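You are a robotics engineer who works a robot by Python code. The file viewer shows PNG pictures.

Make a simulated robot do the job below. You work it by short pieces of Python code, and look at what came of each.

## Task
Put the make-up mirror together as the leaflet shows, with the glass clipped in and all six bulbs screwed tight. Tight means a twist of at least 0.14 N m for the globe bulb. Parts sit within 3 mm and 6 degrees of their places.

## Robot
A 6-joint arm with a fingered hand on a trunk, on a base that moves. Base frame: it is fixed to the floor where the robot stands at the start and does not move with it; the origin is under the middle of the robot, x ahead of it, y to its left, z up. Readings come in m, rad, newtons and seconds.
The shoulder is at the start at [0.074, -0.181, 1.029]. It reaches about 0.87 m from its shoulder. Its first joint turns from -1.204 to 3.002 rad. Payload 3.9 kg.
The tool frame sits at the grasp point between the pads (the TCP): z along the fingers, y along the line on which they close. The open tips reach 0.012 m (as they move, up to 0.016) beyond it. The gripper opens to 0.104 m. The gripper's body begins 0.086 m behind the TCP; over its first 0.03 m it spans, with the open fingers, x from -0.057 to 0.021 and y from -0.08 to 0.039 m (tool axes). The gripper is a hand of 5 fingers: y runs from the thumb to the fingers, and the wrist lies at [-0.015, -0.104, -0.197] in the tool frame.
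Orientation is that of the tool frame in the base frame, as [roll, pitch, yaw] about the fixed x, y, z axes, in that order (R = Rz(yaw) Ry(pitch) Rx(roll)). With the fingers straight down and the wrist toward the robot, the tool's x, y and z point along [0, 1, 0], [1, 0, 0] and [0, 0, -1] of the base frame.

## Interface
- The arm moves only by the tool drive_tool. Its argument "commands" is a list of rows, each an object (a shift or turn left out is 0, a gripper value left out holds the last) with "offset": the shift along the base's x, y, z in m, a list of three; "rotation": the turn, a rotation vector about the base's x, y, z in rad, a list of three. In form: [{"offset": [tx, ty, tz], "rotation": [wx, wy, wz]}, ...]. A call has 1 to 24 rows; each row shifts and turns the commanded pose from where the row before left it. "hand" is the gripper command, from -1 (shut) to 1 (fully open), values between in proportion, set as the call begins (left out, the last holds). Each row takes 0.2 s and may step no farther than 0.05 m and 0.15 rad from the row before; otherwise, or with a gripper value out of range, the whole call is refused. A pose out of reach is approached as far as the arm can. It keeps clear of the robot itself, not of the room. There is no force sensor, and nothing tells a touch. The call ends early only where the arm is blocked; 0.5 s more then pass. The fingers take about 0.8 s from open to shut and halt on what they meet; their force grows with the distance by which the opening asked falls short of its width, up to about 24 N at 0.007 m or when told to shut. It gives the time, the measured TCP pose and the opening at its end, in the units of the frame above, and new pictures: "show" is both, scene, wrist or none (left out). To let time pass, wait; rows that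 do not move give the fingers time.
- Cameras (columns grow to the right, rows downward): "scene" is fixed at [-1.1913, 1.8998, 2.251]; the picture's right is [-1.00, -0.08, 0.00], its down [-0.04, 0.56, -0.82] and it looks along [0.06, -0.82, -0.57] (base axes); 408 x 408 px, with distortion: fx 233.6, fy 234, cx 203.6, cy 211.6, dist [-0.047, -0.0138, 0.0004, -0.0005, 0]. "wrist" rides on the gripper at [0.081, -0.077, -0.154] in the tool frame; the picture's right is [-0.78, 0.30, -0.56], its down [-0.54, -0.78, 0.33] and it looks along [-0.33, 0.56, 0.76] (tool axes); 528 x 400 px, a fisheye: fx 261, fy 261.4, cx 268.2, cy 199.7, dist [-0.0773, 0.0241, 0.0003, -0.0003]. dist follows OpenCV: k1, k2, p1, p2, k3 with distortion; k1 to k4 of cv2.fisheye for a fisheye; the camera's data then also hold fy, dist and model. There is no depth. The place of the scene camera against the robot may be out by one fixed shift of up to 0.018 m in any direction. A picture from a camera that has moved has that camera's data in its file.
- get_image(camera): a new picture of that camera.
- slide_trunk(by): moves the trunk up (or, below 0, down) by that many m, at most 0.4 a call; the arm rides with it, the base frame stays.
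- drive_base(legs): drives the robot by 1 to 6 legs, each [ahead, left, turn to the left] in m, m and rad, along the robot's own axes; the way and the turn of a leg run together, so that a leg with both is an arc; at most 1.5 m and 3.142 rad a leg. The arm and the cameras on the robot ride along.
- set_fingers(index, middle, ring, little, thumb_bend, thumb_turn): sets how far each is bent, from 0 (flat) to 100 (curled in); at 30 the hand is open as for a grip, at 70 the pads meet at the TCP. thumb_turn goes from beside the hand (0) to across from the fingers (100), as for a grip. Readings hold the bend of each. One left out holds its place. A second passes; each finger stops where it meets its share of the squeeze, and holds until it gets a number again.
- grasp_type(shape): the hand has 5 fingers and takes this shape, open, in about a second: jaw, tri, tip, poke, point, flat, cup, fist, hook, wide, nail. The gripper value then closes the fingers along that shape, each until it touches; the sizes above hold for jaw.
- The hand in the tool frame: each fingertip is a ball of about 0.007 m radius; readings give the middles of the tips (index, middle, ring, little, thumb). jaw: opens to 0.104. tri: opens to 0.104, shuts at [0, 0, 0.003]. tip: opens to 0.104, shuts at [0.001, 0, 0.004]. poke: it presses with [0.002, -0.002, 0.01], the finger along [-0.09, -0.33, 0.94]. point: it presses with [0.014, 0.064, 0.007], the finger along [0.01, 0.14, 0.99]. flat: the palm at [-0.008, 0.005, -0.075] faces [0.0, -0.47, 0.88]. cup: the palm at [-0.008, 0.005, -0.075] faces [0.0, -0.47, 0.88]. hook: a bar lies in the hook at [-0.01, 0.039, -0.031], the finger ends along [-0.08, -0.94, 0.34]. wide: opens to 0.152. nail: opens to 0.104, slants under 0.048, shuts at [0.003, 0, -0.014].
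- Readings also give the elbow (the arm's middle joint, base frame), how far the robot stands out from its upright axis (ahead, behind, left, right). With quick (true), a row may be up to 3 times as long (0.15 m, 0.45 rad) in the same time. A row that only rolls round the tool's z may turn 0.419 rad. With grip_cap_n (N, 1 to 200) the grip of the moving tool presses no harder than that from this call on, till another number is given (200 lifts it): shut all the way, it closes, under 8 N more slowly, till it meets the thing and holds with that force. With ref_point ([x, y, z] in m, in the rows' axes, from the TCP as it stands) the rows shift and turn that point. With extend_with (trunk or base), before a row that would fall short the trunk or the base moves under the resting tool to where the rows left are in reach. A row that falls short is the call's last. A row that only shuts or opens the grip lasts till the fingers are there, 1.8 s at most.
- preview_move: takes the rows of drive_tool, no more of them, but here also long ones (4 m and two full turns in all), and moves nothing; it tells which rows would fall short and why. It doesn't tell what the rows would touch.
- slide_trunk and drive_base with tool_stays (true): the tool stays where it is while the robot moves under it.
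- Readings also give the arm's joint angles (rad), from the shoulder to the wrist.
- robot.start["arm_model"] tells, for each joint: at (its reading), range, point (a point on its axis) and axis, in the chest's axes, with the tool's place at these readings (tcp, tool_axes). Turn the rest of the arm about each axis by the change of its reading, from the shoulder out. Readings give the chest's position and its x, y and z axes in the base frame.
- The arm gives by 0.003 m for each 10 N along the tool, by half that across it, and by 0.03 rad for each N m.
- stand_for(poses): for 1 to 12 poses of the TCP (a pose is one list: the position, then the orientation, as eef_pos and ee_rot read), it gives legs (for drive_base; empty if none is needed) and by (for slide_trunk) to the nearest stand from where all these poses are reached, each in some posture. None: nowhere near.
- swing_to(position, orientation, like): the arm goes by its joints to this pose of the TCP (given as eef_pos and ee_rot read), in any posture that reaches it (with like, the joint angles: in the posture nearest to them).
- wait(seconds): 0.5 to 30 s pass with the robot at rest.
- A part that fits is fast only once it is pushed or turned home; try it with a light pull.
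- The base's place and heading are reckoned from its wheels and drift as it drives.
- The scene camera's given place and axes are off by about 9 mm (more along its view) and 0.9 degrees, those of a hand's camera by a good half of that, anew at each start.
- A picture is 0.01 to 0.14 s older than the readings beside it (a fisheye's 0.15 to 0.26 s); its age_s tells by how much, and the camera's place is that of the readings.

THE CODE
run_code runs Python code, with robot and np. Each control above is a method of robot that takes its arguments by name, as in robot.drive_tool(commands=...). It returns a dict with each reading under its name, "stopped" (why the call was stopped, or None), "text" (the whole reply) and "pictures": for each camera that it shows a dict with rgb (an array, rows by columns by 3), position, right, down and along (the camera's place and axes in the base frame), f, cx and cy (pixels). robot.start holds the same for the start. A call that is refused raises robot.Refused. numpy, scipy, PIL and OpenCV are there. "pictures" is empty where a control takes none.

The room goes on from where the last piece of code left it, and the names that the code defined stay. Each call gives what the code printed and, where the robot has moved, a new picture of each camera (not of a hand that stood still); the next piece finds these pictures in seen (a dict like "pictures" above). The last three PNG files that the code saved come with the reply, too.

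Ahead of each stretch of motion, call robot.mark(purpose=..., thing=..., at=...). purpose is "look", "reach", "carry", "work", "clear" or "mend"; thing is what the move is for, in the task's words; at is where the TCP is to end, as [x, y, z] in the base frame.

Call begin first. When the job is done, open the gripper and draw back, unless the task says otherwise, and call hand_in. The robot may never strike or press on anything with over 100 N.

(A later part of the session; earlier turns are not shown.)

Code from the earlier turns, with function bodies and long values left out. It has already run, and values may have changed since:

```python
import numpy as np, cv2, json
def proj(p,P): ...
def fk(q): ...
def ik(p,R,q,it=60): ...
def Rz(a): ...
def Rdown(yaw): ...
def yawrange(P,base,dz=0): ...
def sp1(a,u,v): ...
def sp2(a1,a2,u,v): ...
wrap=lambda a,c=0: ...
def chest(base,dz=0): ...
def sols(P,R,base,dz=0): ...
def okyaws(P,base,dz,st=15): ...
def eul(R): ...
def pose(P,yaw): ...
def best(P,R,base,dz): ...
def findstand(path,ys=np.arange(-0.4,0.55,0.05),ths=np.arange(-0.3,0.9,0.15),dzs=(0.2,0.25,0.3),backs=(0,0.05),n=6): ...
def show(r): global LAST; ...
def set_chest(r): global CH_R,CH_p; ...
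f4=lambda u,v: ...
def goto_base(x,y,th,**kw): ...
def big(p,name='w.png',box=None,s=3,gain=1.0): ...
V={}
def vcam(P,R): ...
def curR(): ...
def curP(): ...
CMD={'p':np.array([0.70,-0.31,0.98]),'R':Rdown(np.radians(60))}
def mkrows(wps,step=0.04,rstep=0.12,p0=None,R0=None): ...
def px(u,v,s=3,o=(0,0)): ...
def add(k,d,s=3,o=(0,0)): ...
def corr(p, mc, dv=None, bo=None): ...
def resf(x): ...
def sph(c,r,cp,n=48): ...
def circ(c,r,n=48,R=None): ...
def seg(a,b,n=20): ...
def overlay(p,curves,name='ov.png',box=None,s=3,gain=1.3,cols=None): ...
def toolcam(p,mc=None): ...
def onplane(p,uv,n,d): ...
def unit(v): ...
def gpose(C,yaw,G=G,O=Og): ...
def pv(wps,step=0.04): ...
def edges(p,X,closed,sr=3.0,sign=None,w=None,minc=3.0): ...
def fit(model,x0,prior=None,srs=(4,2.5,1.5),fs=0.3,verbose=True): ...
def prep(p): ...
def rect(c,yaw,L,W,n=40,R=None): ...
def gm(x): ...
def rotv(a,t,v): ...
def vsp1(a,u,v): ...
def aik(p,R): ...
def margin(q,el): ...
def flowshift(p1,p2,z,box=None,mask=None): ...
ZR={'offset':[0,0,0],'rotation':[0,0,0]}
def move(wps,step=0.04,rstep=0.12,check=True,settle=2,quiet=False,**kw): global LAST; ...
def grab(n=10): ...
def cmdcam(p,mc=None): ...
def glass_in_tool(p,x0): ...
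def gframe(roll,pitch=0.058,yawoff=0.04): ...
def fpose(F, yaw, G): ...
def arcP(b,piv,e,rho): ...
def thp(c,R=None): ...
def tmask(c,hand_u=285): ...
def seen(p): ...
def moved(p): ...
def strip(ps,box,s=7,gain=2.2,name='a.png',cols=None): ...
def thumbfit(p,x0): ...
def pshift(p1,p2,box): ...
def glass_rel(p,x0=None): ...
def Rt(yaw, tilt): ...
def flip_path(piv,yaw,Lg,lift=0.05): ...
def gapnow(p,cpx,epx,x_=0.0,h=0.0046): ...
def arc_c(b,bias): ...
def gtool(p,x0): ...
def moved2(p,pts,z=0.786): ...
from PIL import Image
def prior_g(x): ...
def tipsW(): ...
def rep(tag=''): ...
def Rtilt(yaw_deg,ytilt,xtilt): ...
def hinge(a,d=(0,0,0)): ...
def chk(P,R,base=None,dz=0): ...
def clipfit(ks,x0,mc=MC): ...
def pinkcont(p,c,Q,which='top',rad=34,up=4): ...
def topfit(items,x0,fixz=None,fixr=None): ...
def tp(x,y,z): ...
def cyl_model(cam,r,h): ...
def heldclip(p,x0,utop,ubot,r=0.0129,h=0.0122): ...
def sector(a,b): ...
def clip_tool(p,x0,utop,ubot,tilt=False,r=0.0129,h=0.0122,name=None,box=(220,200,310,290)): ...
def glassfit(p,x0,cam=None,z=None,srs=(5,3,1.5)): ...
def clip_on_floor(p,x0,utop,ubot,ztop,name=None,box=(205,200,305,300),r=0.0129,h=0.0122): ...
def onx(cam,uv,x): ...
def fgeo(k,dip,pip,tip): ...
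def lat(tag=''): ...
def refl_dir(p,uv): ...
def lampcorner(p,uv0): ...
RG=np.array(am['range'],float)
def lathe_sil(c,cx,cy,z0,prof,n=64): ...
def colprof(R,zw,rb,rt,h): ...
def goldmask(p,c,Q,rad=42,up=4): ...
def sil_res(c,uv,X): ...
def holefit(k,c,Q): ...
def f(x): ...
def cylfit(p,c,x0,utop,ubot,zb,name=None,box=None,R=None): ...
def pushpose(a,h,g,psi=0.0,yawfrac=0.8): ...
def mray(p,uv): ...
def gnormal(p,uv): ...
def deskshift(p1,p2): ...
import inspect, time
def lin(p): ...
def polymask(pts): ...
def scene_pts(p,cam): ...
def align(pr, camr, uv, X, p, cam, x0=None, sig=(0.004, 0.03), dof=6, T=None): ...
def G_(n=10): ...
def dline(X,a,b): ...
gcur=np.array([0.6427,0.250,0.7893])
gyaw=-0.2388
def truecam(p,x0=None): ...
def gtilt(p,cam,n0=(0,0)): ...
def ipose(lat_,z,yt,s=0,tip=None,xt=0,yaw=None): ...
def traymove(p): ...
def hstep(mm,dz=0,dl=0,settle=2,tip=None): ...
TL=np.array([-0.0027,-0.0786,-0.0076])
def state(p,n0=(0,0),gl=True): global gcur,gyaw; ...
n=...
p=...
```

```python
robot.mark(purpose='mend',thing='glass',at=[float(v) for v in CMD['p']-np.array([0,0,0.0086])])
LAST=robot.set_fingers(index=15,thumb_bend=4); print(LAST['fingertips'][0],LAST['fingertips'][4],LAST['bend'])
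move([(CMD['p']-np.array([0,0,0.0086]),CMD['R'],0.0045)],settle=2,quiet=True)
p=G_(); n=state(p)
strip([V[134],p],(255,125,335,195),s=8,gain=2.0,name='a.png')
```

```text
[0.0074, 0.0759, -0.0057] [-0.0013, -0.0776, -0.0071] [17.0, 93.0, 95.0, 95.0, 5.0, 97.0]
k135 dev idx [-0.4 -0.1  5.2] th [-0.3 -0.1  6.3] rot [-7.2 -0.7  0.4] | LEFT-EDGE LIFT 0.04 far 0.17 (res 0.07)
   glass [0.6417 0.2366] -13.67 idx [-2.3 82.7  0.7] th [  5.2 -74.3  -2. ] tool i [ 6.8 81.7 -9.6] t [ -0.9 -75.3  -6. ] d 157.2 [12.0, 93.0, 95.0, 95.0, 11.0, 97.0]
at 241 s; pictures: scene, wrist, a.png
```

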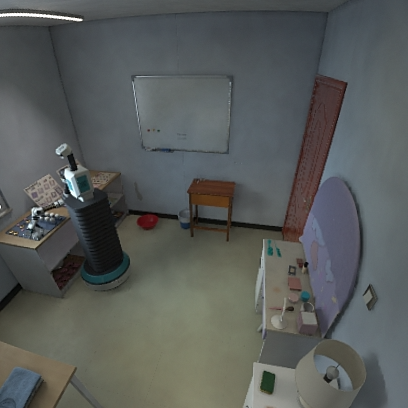

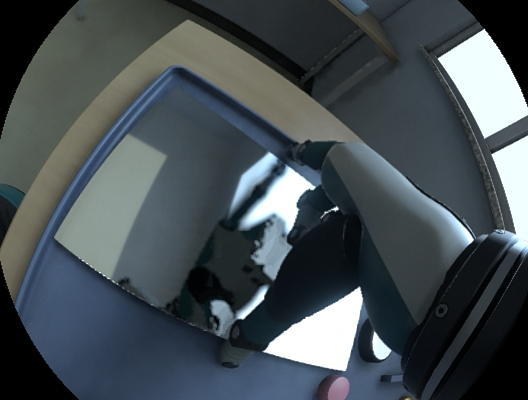

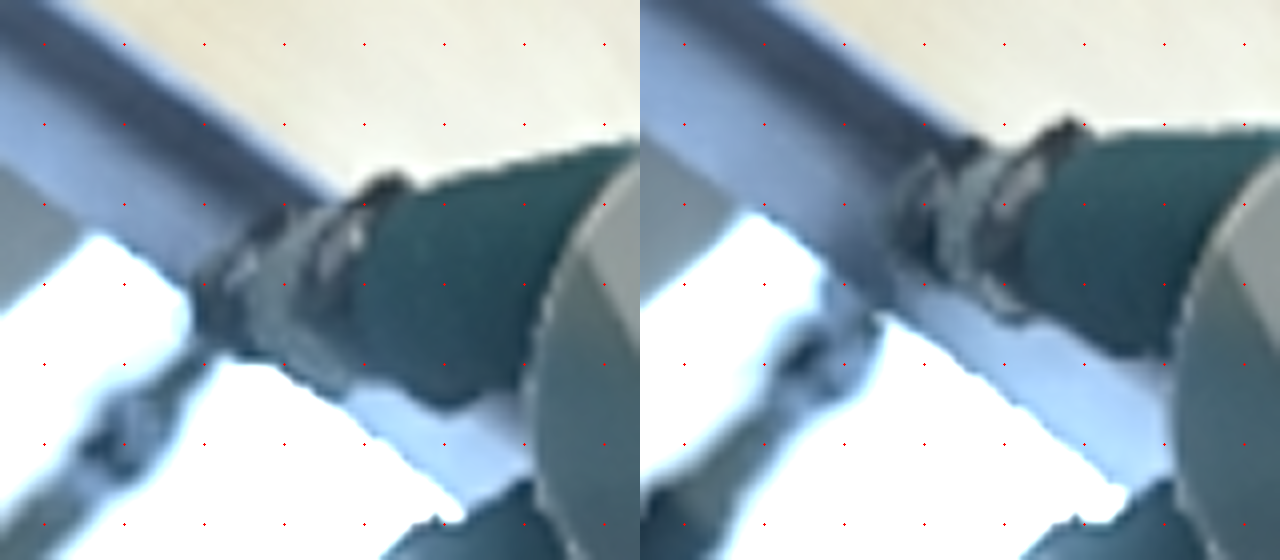

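```python
robot.mark(purpose='reach',thing='glass',at=[float(v) for v in CMD['p']])
LAST=robot.drive_tool(commands=[ZR]*3,hand=-1,grip_cap_n=200); print(LAST['text'][:420])
p=G_(); n=state(p)
big(p,'w.png',s=2.5,gain=1.3)
```

```text
time: 242.0
eef_pos: [0.647, 0.2411, 0.7843]
ee_rot: [3.137, 0.004, 2.905]
finger_gap: 0.1041
shape: tip
bend: [19.0, 95.0, 97.0, 98.0, 5.0, 97.0]
fingertips: [[0.0015, 0.0738, -0.0037], [-0.0085, -0.0033, -0.0504], [-0.0255, -0.007, -0.0578], [-0.0366, -0.0082, -0.064], [-0.0012, -0.0745, -0.0059]]
joint angles: [0.04, 0.34, 0.0, 1.6, 0.611, -1.038, -0.464]
elbow: [0.3992, -0.0661, 1.0092]
joints allow a turn about 
k136 dev idx [-0.5  1.8 10.4] th [0.2 1.6 9.4] rot [ 5.9 -5.6  5.1] | LEFT-EDGE LIFT 0.02 far 0.16 (res 0.09)
   glass [0.6425 0.2388] -13.84 idx [ 2.  74.4 -0.1] th [  5.6 -73.9   0.9] tool i [ 1.5 73.8 -3.7] t [ -1.2 -74.5  -5.9] d 148.3 [19.0, 95.0, 97.0, 98.0, 5.0, 97.0]
at 242 s; pictures: scene, wrist, w.png
```

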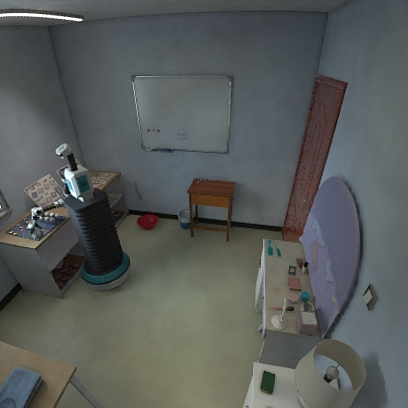

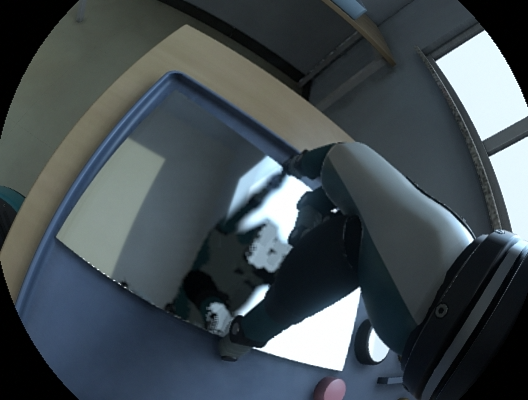

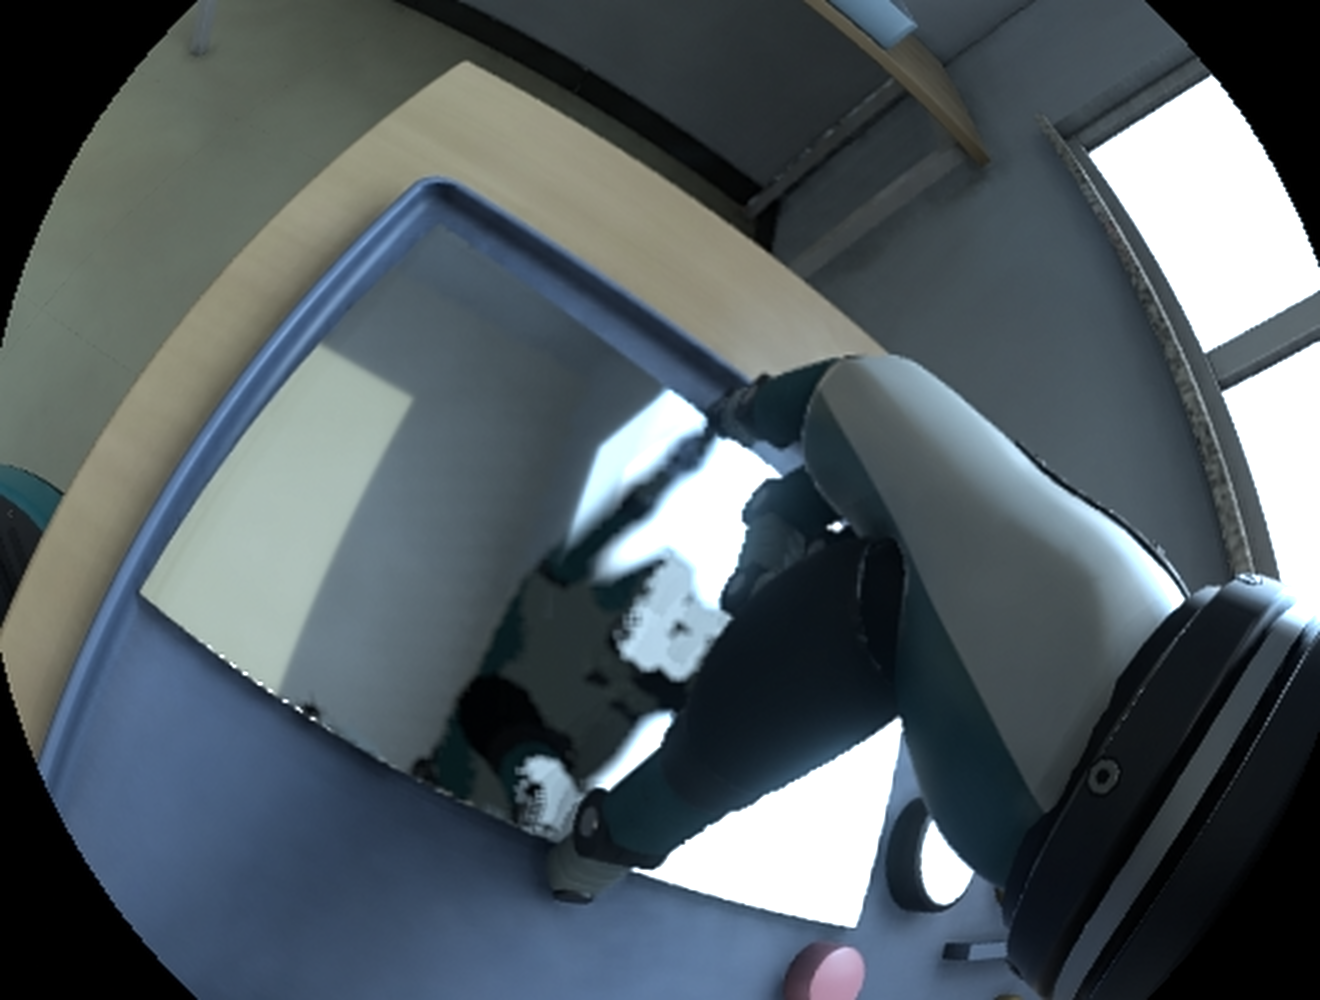

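```python
robot.mark(purpose='work',thing='glass',at=[float(v) for v in CMD['p']+np.array([0,0,0.008])])
n=(0,0)
for i in range(4):
    hstep(1.3,dz=0.7,settle=2); p=G_(); n=state(p,n)
    if np.linalg.norm(p['tips'][0]-p['tips'][4])<0.144: break
big(p,'w.png',s=2.5,gain=1.3)
```

```text
k137 dev idx [-0.7  1.7  9.1] th [0.3 1.4 8.4] rot [ 3.  -7.9  7.5] | LEFT-EDGE LIFT 0.05 far 0.23 (res 0.09)
   glass [0.6426 0.2384] -13.87 idx [ 1.6 74.5  0.6] th [  5.9 -73.9   0.3] tool i [ 1.5 73.8 -3.7] t [ -1.5 -74.6  -5.6] d 148.4 [19.0, 95.0, 97.0, 98.0, 15.0, 96.0]
k138 dev idx [-0.6  0.1 10.1] th [-0.1  0.1  8.9] rot [ 6.6 -8.8  3.2] | LEFT-EDGE LIFT 0.03 far 0.20 (res 0.10)
   glass [0.6427 0.2391] -13.88 idx [ 2.9 68.6  2.5] th [  4.8 -73.   -0.1] tool i [ 0.7 70.  -2.7] t [ -0.4 -71.7  -3.9] d 141.7 [22.0, 95.0, 97.0, 98.0, 22.0, 97.0]
at 244 s; pictures: scene, wrist, w.png
```

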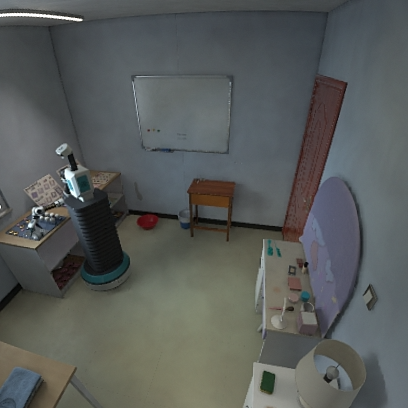

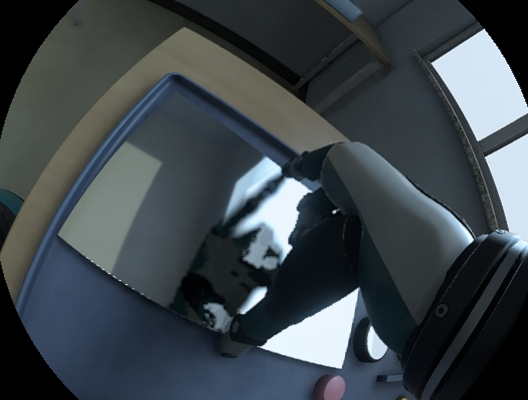

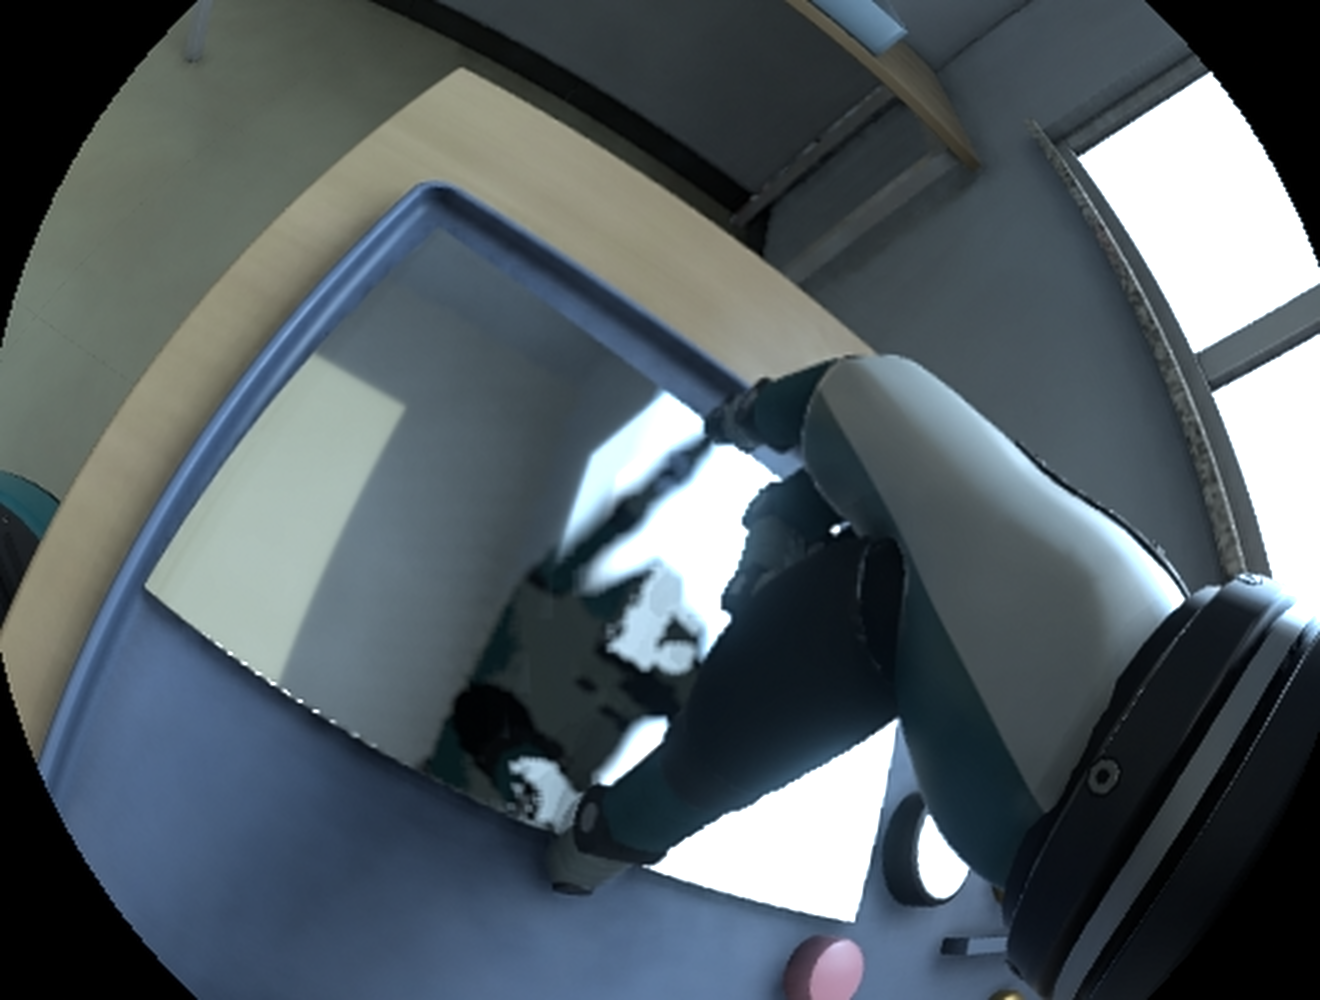

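```python
rep()
ims=[]
for k,box in ((22,(250,185,310,245)),(30,(250,180,310,240)),(36,(250,165,310,225))):
    p=V[k]; tc=toolcam(p)
    ims.append(overlay(tc,[sph(tc,p['tips'][0],0.007) if sph.__code__.co_argcount>=3 and sph.__code__.co_varnames[0] in('p','c','cam') else p['tips'][:1],p['tips'][:1]],None,box,8,1.6))
Image.fromarray(np.hstack(ims)).save('a.png')
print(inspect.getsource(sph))
big(V[22],'b.png',s=2.5,gain=1.4); big(V[36],'c.png',s=2.5,gain=1.4)
```

```text
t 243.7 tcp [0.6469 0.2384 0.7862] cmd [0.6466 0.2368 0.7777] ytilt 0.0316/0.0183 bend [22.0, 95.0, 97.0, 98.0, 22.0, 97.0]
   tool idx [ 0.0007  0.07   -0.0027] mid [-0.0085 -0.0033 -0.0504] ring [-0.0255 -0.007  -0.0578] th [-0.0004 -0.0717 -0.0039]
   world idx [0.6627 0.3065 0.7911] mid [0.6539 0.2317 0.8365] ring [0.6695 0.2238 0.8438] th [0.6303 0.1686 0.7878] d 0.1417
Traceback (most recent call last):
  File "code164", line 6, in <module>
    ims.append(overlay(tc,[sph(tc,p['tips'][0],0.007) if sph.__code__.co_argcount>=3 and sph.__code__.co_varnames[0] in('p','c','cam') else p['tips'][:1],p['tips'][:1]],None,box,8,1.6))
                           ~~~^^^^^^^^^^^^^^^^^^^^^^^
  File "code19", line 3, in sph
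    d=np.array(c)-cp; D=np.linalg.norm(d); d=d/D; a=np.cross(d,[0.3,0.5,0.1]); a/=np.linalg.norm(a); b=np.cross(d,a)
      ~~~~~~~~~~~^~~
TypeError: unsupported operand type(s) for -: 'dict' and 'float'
at 244 s; pictures: none, as the robot has not moved
```

```python
ims=[]
for k,box in ((22,(250,185,310,245)),(30,(250,180,310,240)),(36,(250,165,310,225))):
    p=V[k]; tc=toolcam(p)
    ims.append(overlay(tc,[sph(p['tips'][0],0.007,tc['position']),p['tips'][:1]],None,box,8,1.6))
Image.fromarray(np.hstack(ims)).save('a.png')
p=G_(); n=state(p)
strip([V[136],p],(200,305,280,375),s=8,gain=2.0,name='b.png')
strip([V[136],p],(255,125,335,195),s=8,gain=2.0,name='c.png')
```

```text
k139 dev idx [-0.6  0.2 10.1] th [-0.1  0.1  8.9] rot [ 6.6 -8.8  3.1] | LEFT-EDGE LIFT 0.03 far 0.20 (res 0.10)
   glass [0.6427 0.2391] -13.88 idx [ 2.9 68.6  2.5] th [  4.8 -73.   -0.1] tool i [ 0.7 70.  -2.7] t [ -0.4 -71.7  -3.9] d 141.7 [22.0, 95.0, 97.0, 98.0, 22.0, 97.0]
at 244 s; pictures: a.png, b.png, c.png
```

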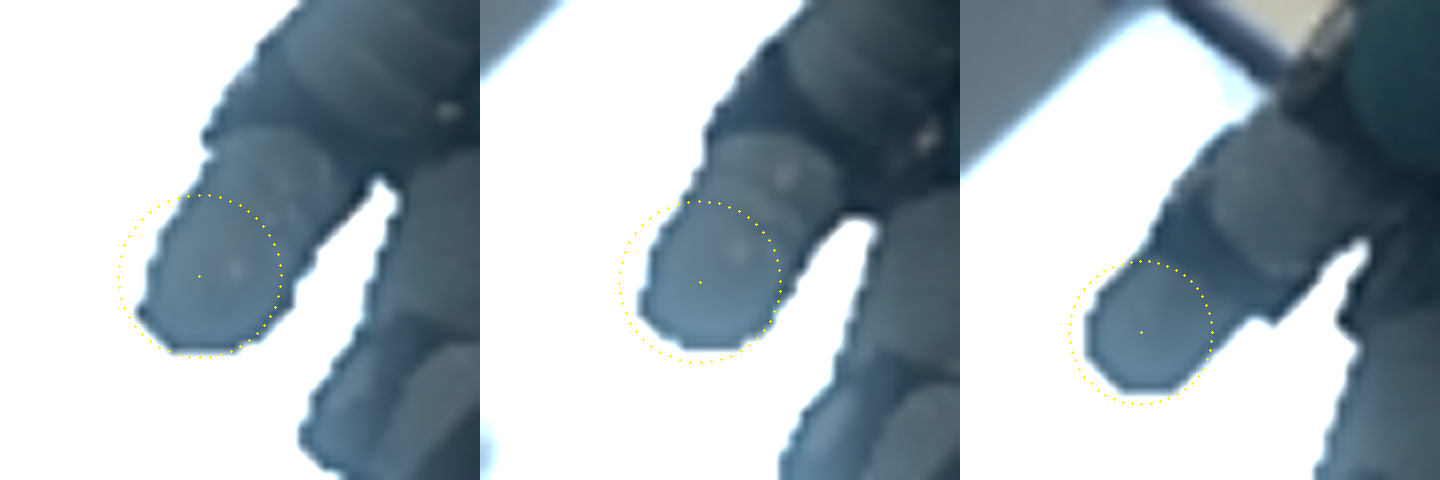

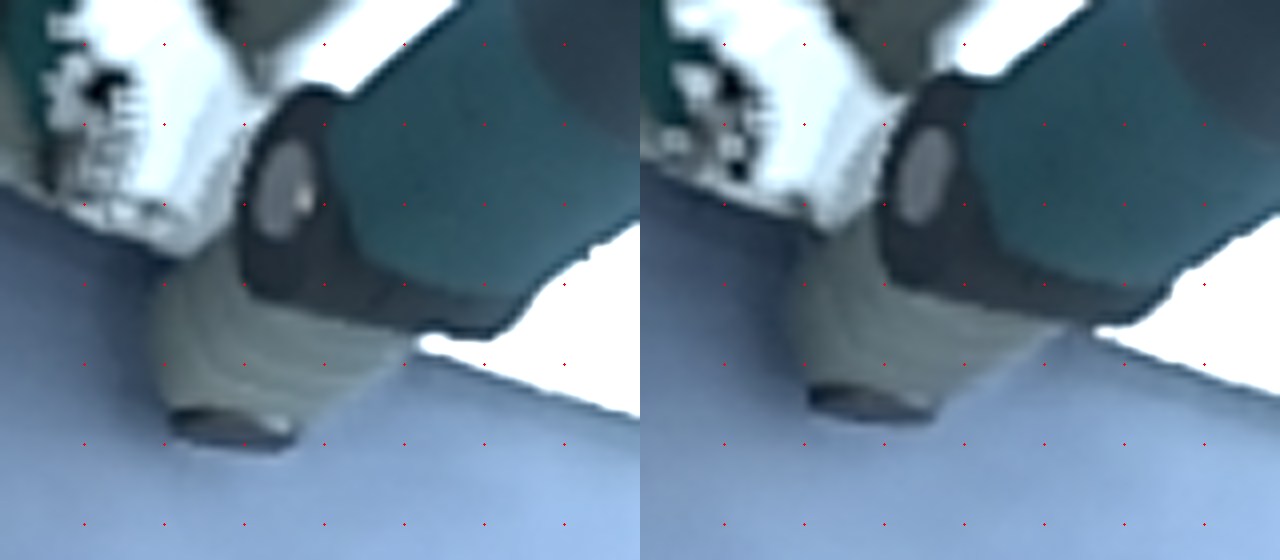

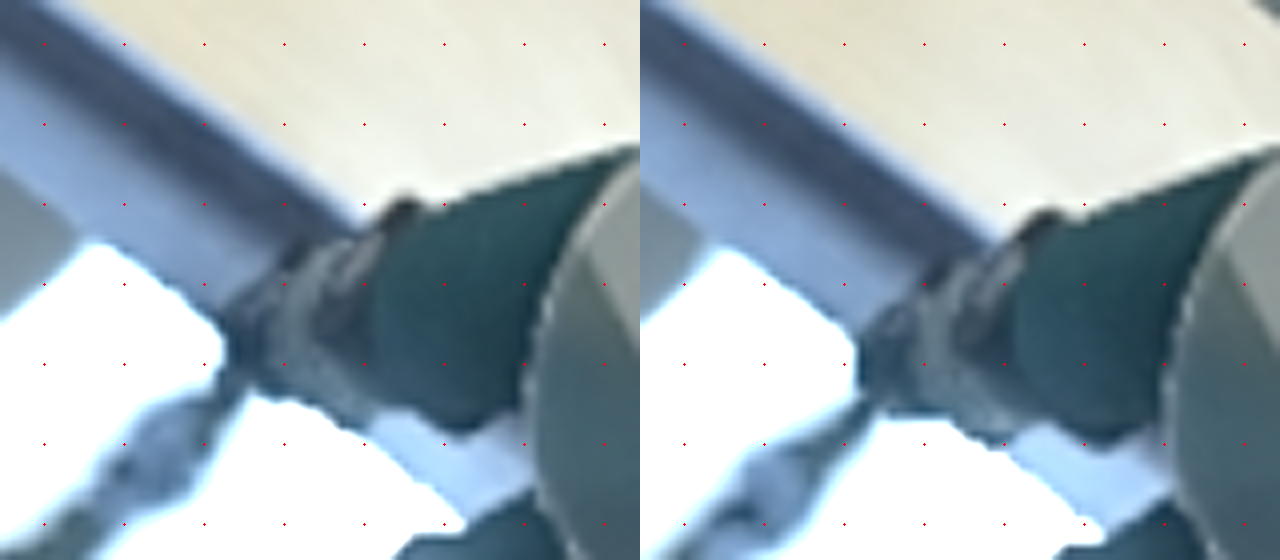

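```python
G0=gcur.copy(); LYg=Rz(gyaw)[:,1]; AXg=Rz(gyaw)[:,0]; YAW=np.degrees(gyaw)+90
def twopose(lat_t,z_t,z_i,Ti_,Tt_,s=0.005):
    d=Ti_-Tt_; yt=(z_i-z_t+d[2])/d[1]
    R=Rtilt(YAW,yt,0); X=G0+LYg*lat_t+AXg*s; X[2]=z_t
    return (X-R@Tt_,R)
TI3=np.array([0.006,0.0745,-0.0047])
Pd=twopose(-0.0765,0.7880,0.7858,TI3,TL); Pu=twopose(-0.0765,0.7975,0.7975,TI3,TL)
print(Pd[0],Pd[1][2,1],(Pd[0]+Pd[1]@TI3-G0)@LYg)
robot.mark(purpose='mend',thing='glass',at=[float(v) for v in Pd[0]])
LAST=robot.set_fingers(index=16,thumb_bend=1); print(LAST['fingertips'][0],LAST['fingertips'][4],LAST['bend'])
move([Pu],settle=2,quiet=True)
p=G_(); n=state(p)
```

```text
[0.6454 0.2406 0.7808] 0.0045721750489877205 0.07661165903801154
[0.0003, 0.0747, -0.0063] [-0.0019, -0.0803, -0.0082] [18.0, 95.0, 97.0, 98.0, 0.0, 97.0]
k140 dev idx [-0.7 -1.4 -0.2] th [-0.1 -1.5 -0.2] rot [0.5 1.7 3.6] | LEFT-EDGE LIFT 0.04 far 0.22 (res 0.09)
   glass [0.6406 0.2376] -13.73 idx [-2.5 79.7 10.5] th [  4.6 -75.6   7.1] tool i [ 6.4 77.1 -7.1] t [ -0.5 -78.2  -6.7] d 155.5 [17.0, 95.0, 97.0, 98.0, 1.0, 96.0]
at 246 s; pictures: scene, wrist
```

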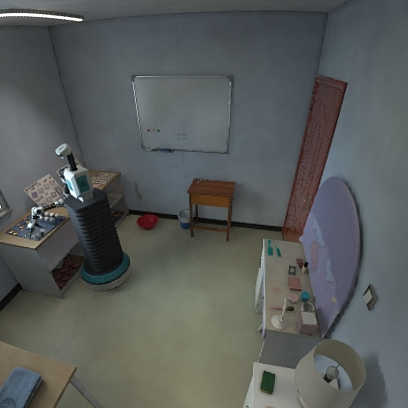

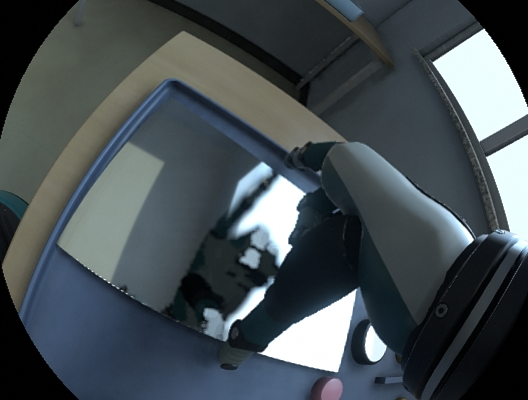

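```python
G0=gcur.copy()
Pd=twopose(-0.0750,0.7882,0.7848,TI3,TL)
robot.mark(purpose='reach',thing='glass',at=[float(v) for v in Pd[0]])
move([Pd+(0.006,)],settle=1,quiet=True)
LAST=robot.set_fingers(index=60)
p=G_(); n=state(p)
```

```text
k141 dev idx [-0.5 -0.3  6. ] th [ 0.1 -0.4  4.1] rot [11.3 -5.7  4.7] | LEFT-EDGE LIFT -0.02 far 0.15 (res 0.10)
   glass [0.6413 0.238 ] -13.64 idx [-5.7 75.5 -0. ] th [  1.6 -75.1   2. ] tool i [ 7.3 72.9 -3.2] t [  0.1 -77.7  -6.6] d 150.8 [20.0, 95.0, 97.0, 98.0, 5.0, 96.0]
at 249 s; pictures: scene, wrist
```

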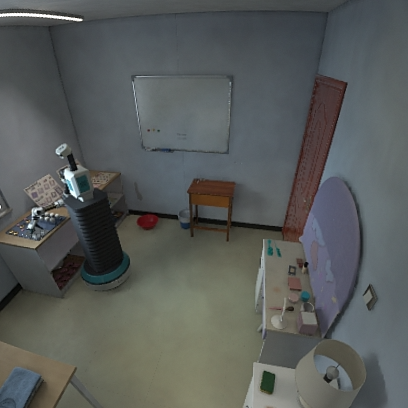

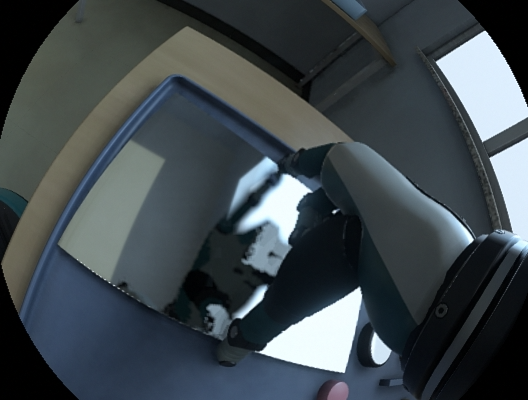

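```python
robot.mark(purpose='work',thing='glass',at=[float(v) for v in CMD['p']-np.array([0,0,0.006])])
hstep(-9.0,dz=-1.5,tip=TL,settle=2)
p=G_(); n=state(p)
LAST=robot.set_fingers(thumb_bend=60)
p=G_(); n=state(p)
strip([V[141],p],(255,125,335,195),s=8,gain=2.0,name='a.png')
strip([V[141],p],(200,305,280,375),s=8,gain=2.0,name='b.png')
```

```text
k142 dev idx [-0.4 -0.5 14.9] th [ 0.6 -1.1  8.4] rot [ 42.3 -11.    7.9] | LEFT-EDGE LIFT -0.01 far 0.17 (res 0.08)
   glass [0.6413 0.2385] -13.67 idx [-5.3 74.7 -1.5] th [  3.  -74.9   4.5] tool i [ 7.1 73.3 -3.2] t [ -0.6 -76.4  -6.4] d 149.9 [19.0, 95.0, 97.0, 98.0, 7.0, 97.0]
k143 dev idx [-0.1 -0.2 14.9] th [ 1.1 -0.7  9.1] rot [ 37.7 -10.8   8.8] | LEFT-EDGE LIFT -0.02 far 0.17 (res 0.10)
   glass [0.6416 0.2392] -13.64 idx [-5.1 74.3 -1.6] th [  3.9 -73.6   3.3] tool i [ 7.1 73.3 -3.2] t [ -1.3 -74.7  -4.7] d 148.2 [19.0, 95.0, 97.0, 98.0, 13.0, 97.0]
at 251 s; pictures: scene, wrist, a.png, b.png
```

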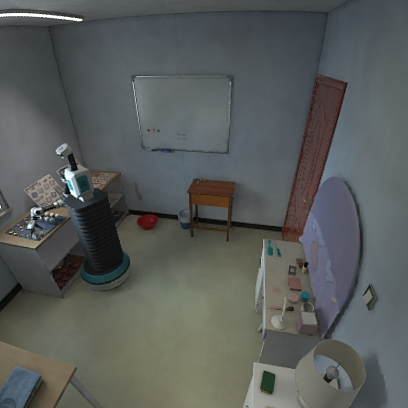

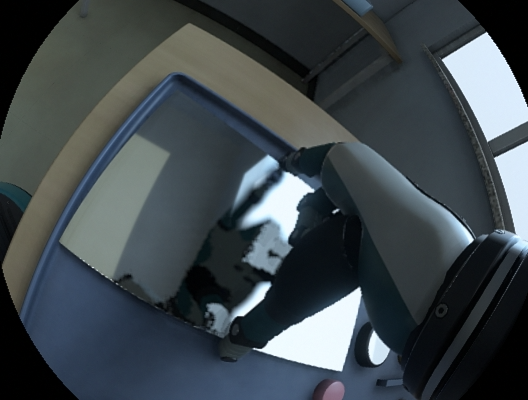

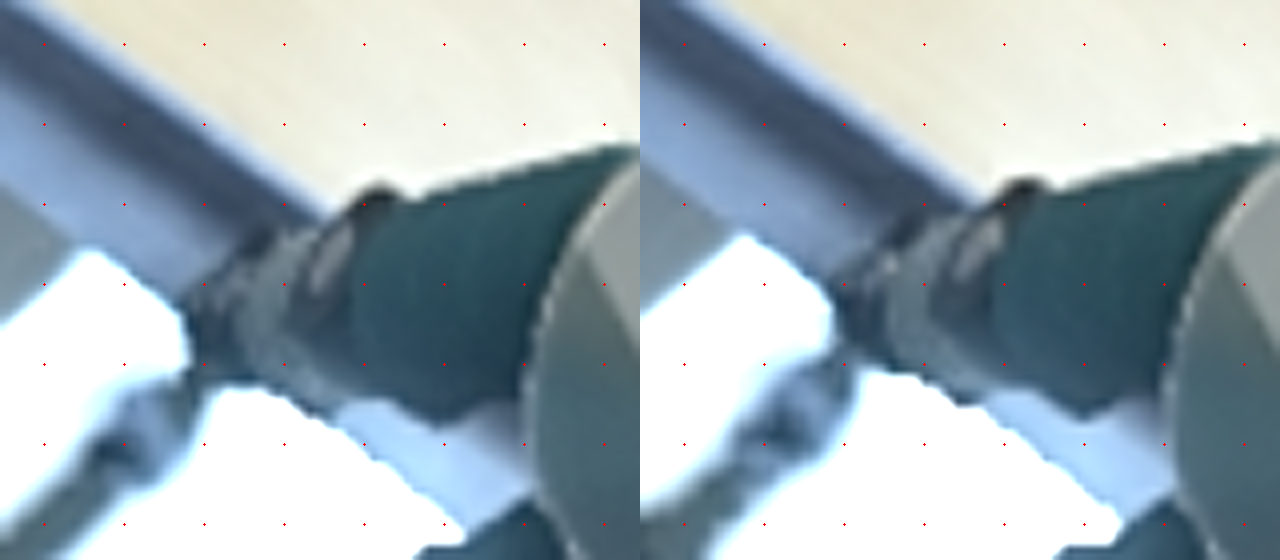

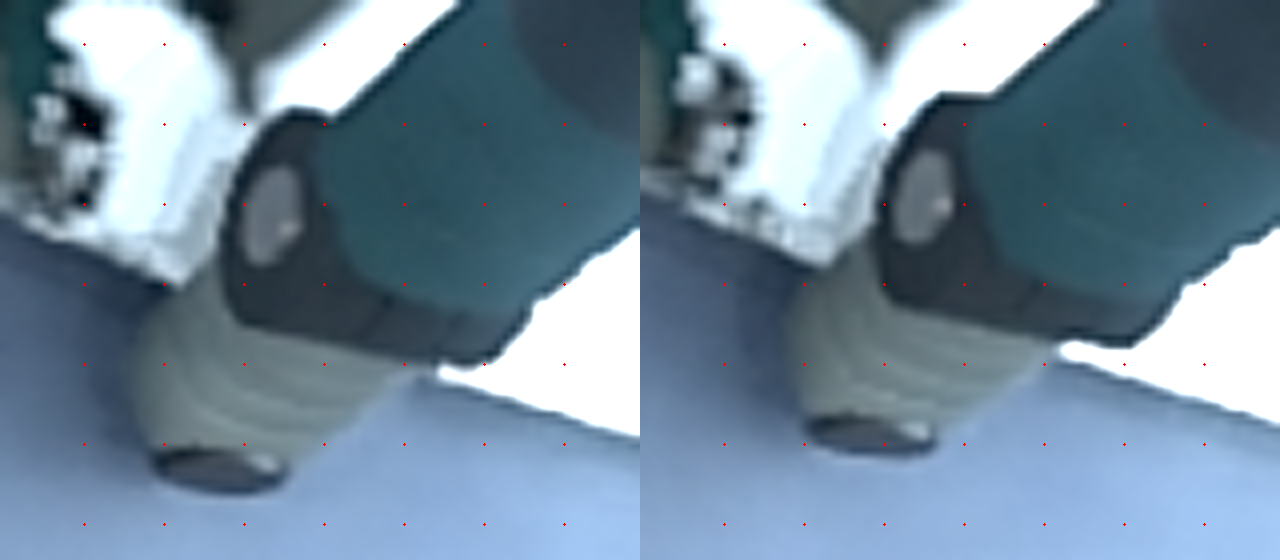

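```python
n=(0,0)
for i in range(4):
    hstep(1.4,dz=0.6,settle=2); p=G_(); n=state(p,n)
    if np.linalg.norm(p['tips'][0]-p['tips'][4])<0.144: break
strip([V[143],p],(255,125,335,195),s=8,gain=2.0,name='a.png')
strip([V[143],p],(200,305,280,375),s=8,gain=2.0,name='b.png')
```

```text
k144 dev idx [-0.1 -0.2 12.3] th [ 0.4 -0.6  7.6] rot [29.9 -9.3  4. ] | LEFT-EDGE LIFT -0.00 far 0.15 (res 0.09)
   glass [0.6416 0.2397] -13.61 idx [-5.1 74.4 -0.4] th [  3.1 -75.1   3.9] tool i [ 7.2 73.8 -5.1] t [ -1.1 -75.8  -6.1] d 149.8 [18.0, 95.0, 97.0, 98.0, 12.0, 97.0]
k145 dev idx [-0.5 -0.1 10.8] th [ 0.3 -0.5  6.7] rot [26.3 -8.1  6.2] | LEFT-EDGE LIFT -0.00 far 0.18 (res 0.07)
   glass [0.6414 0.2392] -13.63 idx [-5.2 74.4 -0.9] th [  3.  -74.6   3.7] tool i [ 6.9 73.2 -4. ] t [ -1.1 -75.8  -6.1] d 149.2 [19.0, 95.0, 97.0, 98.0, 1.0, 97.0]
k146 dev idx [-0.5  0.2  8.7] th [ 0.7 -0.1  5.5] rot [21.  -3.7  8.1] | LEFT-EDGE LIFT 0.00 far 0.17 (res 0.07)
   glass [0.6415 0.2396] -13.61 idx [-5.2 74.4 -1.1] th [  3.  -74.9   3.5] tool i [ 6.9 73.2 -4. ] t [ -0.8 -76.2  -6.6] d 149.6 [19.0, 95.0, 97.0, 98.0, 1.0, 97.0]
k147 dev idx [ 0.  -0.9  8.3] th [ 0.6 -1.1  6.1] rot [13.4 -7.   4.1] | LEFT-EDGE LIFT -0.05 far 0.11 (res 0.09)
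   glass [0.6415 0.2378] -13.58 idx [-5.1 73.8 -0.5] th [  3.  -74.6   5.4] tool i [ 7.2 71.7 -3. ] t [ -1.1 -76.7  -7.2] d 148.7 [20.0, 95.0, 97.0, 98.0, 0.0, 97.0]
at 254 s; pictures: scene, wrist, a.png, b.png
```

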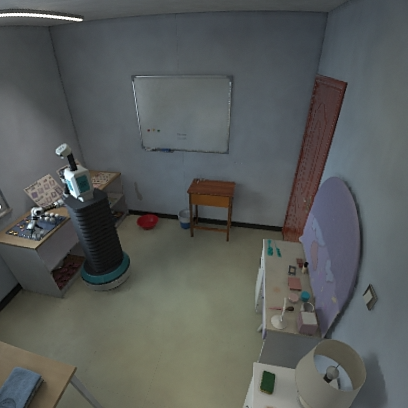

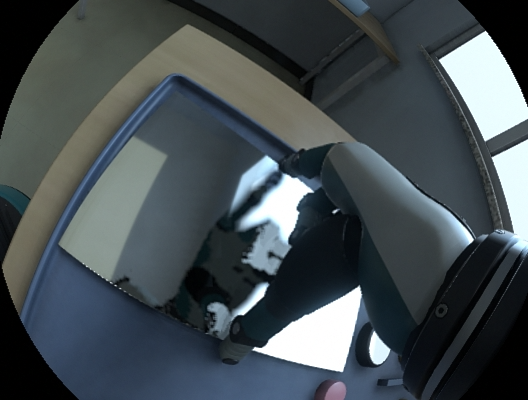

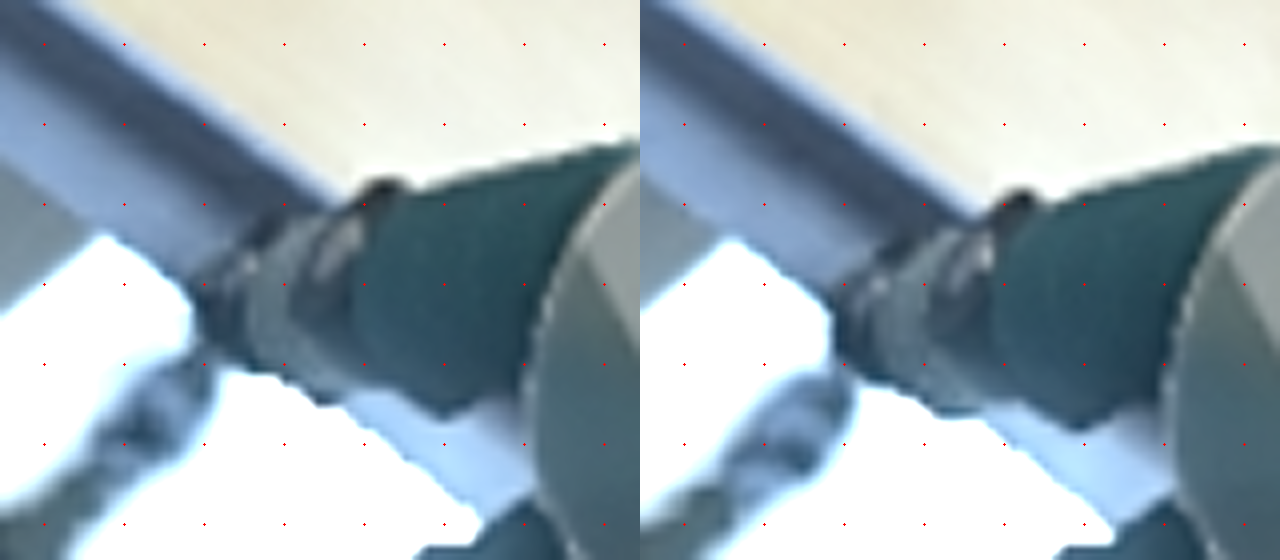

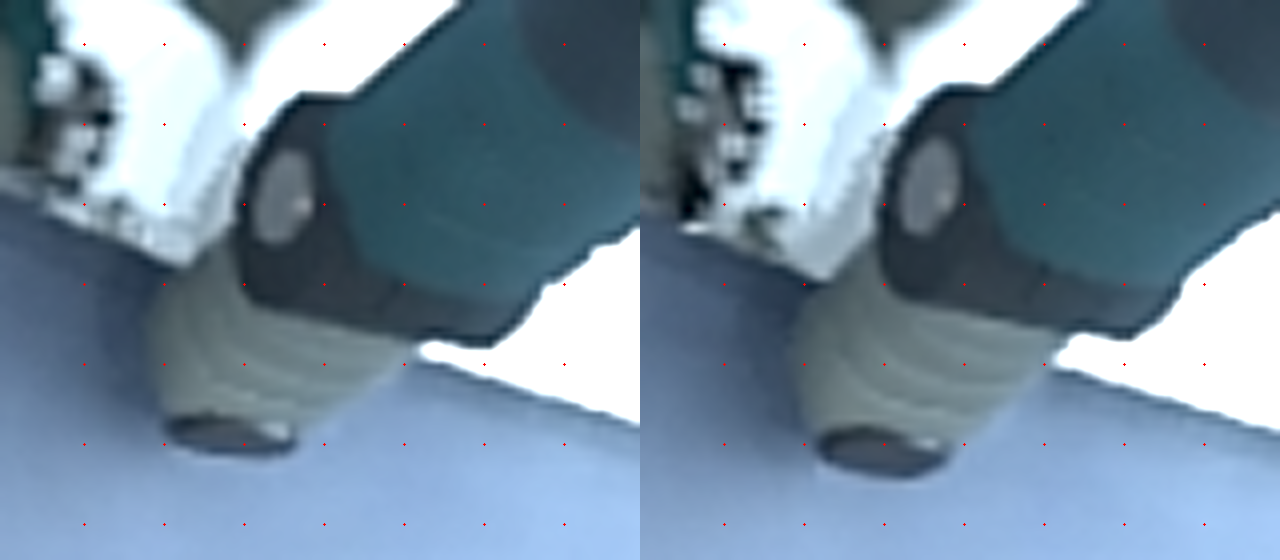

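```python
for i in range(4):
    hstep(1.4,dz=0.1,settle=2); p=G_(); n=state(p,n)
    if np.linalg.norm(p['tips'][0]-p['tips'][4])<0.145: break
strip([V[147],p],(255,125,335,195),s=8,gain=2.0,name='a.png')
strip([V[147],p],(200,305,280,375),s=8,gain=2.0,name='b.png')
```

```text
k148 dev idx [-0.2 -1.5  7.5] th [ 0.8 -1.7  6.6] rot [ 5.4 -4.9  7.1] | LEFT-EDGE LIFT -0.07 far 0.15 (res 0.10)
   glass [0.6415 0.2371] -13.56 idx [-5.3 73.9  0.2] th [  2.7 -73.6   5.5] tool i [ 7.2 71.7 -3. ] t [ -0.6 -75.9  -6.8] d 147.9 [20.0, 95.0, 97.0, 98.0, 0.0, 97.0]
k149 dev idx [-0.6  0.9  5.3] th [0.3 0.7 4.5] rot [ 4.1 -5.8  6.1] | LEFT-EDGE LIFT 0.00 far 0.19 (res 0.07)
   glass [0.6414 0.2393] -13.63 idx [-5.2 73.2 -0.3] th [  3.3 -75.5   3.2] tool i [ 6.6 70.9 -3.3] t [ -1.7 -77.9  -6.5] d 149.1 [20.0, 95.0, 97.0, 98.0, 0.0, 97.0]
k150 dev idx [-0.5 -0.6  5.2] th [ 0.5 -0.8  5.3] rot [-1.9 -4.7  6.4] | LEFT-EDGE LIFT -0.02 far 0.17 (res 0.09)
   glass [0.6414 0.2378] -13.61 idx [-4.  74.   1.3] th [  3.6 -75.5   4.2] tool i [ 5.6 71.6 -3.5] t [ -1.7 -77.9  -6.5] d 149.7 [21.0, 95.0, 97.0, 98.0, 0.0, 97.0]
k151 dev idx [-0.8 -2.   5.5] th [ 0.2 -2.1  5.7] rot [-2.  -4.   7.2] | LEFT-EDGE LIFT -0.03 far 0.20 (res 0.12)
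   glass [0.6409 0.2362] -13.53 idx [-4.2 72.4  2.3] th [  3.6 -75.2   4.6] tool i [ 6.  69.7 -2.7] t [ -1.7 -77.9  -6.5] d 147.8 [21.0, 95.0, 97.0, 98.0, 0.0, 97.0]
at 257 s; pictures: scene, wrist, a.png, b.png
```

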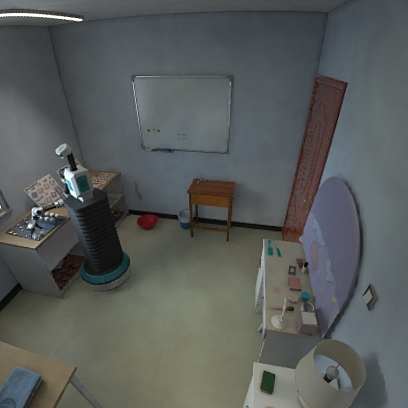

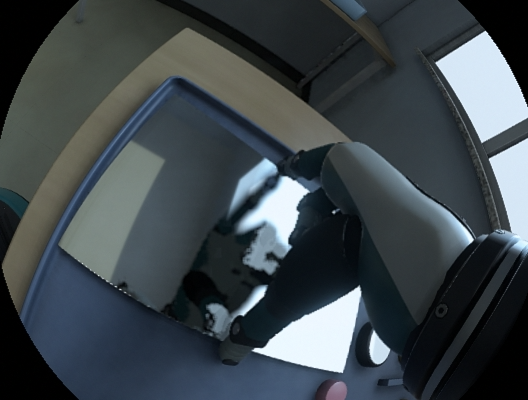

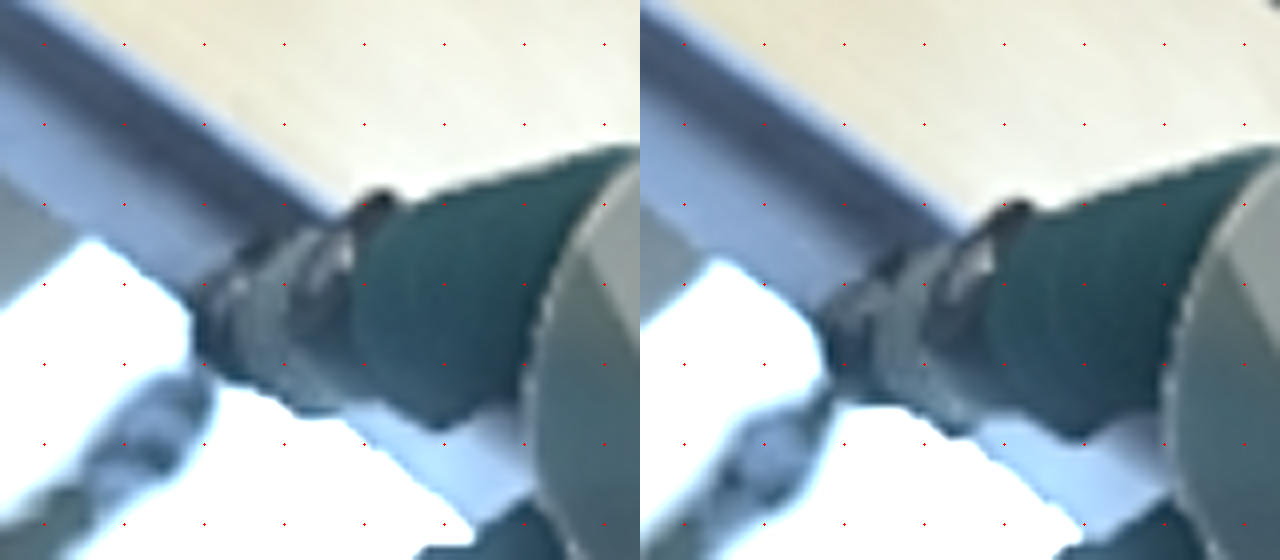

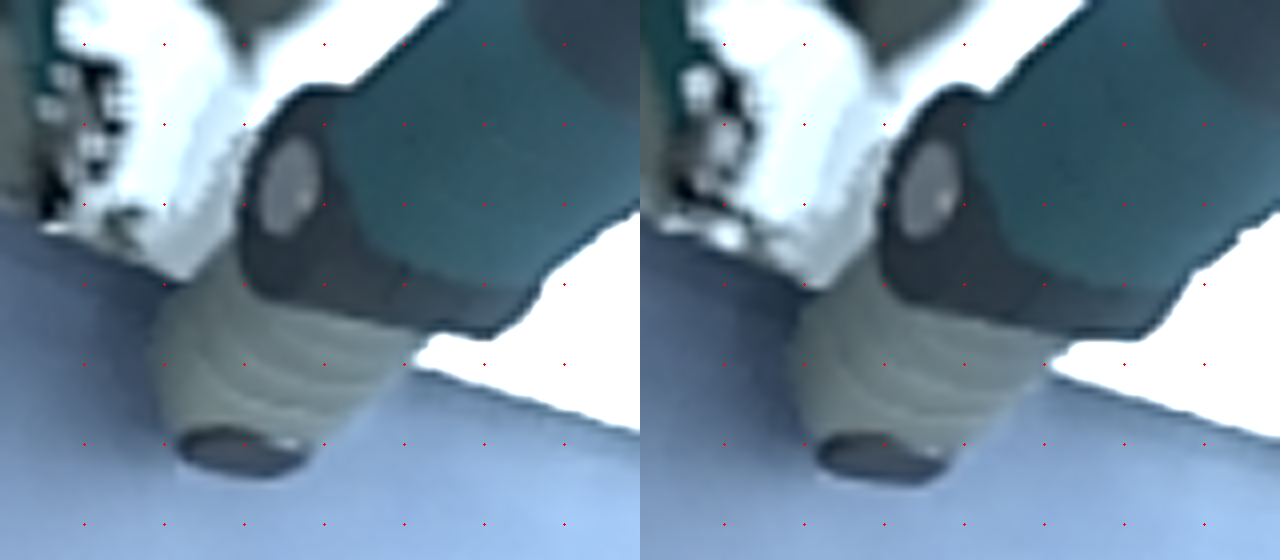

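```python
print(RG)
def Rlean(yaw,L,xt=0): return Rtilt(yaw,-np.sin(np.radians(L)),xt)
TIs=np.array([0.001,0.0295,0.0045])
def scooppose(Hg,yaw,psi,L,rad=0.2345,tip=TIs):
    a=np.array([np.cos(np.radians(yaw)),np.sin(np.radians(yaw)),0]); X=np.array(Hg)+a*rad*np.cos(np.radians(psi))+np.array([0,0,rad*np.sin(np.radians(psi))+0.004])
    R=Rlean(yaw,L); return (X-R@tip,R)
Hp=np.array([0.529,0.262,0.785]); Hf=np.array([0.499,-0.3595,0.797])
pick=[scooppose(Hp,-10.2,0,10),scooppose(Hp,-10.2,5,30),scooppose(Hp,-10.2,20,42),scooppose(Hp,-10.2,55,35),(np.array([0.56,0.25,1.11]),Rlean(-10,0))]
place=[(np.array([0.52,-0.36,1.11]),Rlean(-10,0)),scooppose(Hf,-10,80,10),scooppose(Hf,-10,45,35),scooppose(Hf,-10,15,42),scooppose(Hf,-10,0,30)]
print([chk(P,R)[0] for P,R in pick],[chk(P,R)[0] for P,R in place])
print('pick'); r1=findstand(pick,ys=np.arange(-0.1,0.7,0.1),ths=np.arange(-0.6,1.0,0.2),dzs=(0.1,0.2,0.3),backs=(0,0.08))
print('place'); r2=findstand(place,ys=np.arange(-0.6,0.3,0.1),ths=np.arange(-0.6,1.0,0.2),dzs=(0.1,0.2,0.3),backs=(0,0.08))
print('both'); r3=findstand(pick+place,ys=np.arange(-0.2,0.4,0.1),ths=np.arange(-0.6,1.0,0.2),dzs=(0.1,0.2,0.3),backs=(0,0.08))
```

```text
[[-1.1519  2.9671]
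 [-0.4014  2.5656]
 [ 0.      0.    ]
 [ 0.0349  2.5133]
 [-2.8623  2.8623]
 [-2.0071  2.0071]
 [-3.002   3.002 ]]
[np.float64(0.37), np.float64(0.45), np.float64(0.2), -1, np.float64(-0.17)] [-1, -1, -1, np.float64(0.05), np.float64(0.17)]
pick
(np.float64(-0.01), array([0.076, 0.3  , 0.6  ]), 0.1)
(np.float64(-0.04), array([0.18, 0.5 , 0.  ]), 0.1)
(np.float64(-0.06), array([0.064, 0.2  , 0.8  ]), 0.1)
(np.float64(-0.07), array([0.168, 0.4  , 0.8  ]), 0.2)
(np.float64(-0.08), array([0.144, 0.2  , 0.4  ]), 0.1)
(np.float64(-0.15), array([0.168, 0.4  , 0.6  ]), 0.2)
place
(np.float64(-0.0), array([-0.008, -0.4  ,  0.6  ]), 0.2)
(np.float64(-0.0), array([ 0.004, -0.3  ,  0.4  ]), 0.2)
(np.float64(-0.02), array([ 0.028, -0.1  , -0.2  ]), 0.3)
(np.float64(-0.03), array([ 0.072, -0.4  ,  0.8  ]), 0.1)
(np.float64(-0.03), array([ 0.084, -0.3  ,  0.6  ]), 0.2)
(np.float64(-0.03), array([ 0.028, -0.1  , -0.2  ]), 0.1)
both
(np.float64(-0.01), array([0.076, 0.3  , 0.6  ]), 0.1)
(np.float64(-0.06), array([0.064, 0.2  , 0.8  ]), 0.1)
(np.float64(-0.07), array([0.168, 0.4  , 0.8  ]), 0.2)
(np.float64(-0.08), array([0.144, 0.2  , 0.4  ]), 0.1)
(np.float64(-0.15), array([0.168, 0.4  , 0.6  ]), 0.2)
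(np.float64(-0.19), array([0.168, 0.4  , 0.   ]), 0.1)
at 257 s; pictures: none, as the robot has not moved
```

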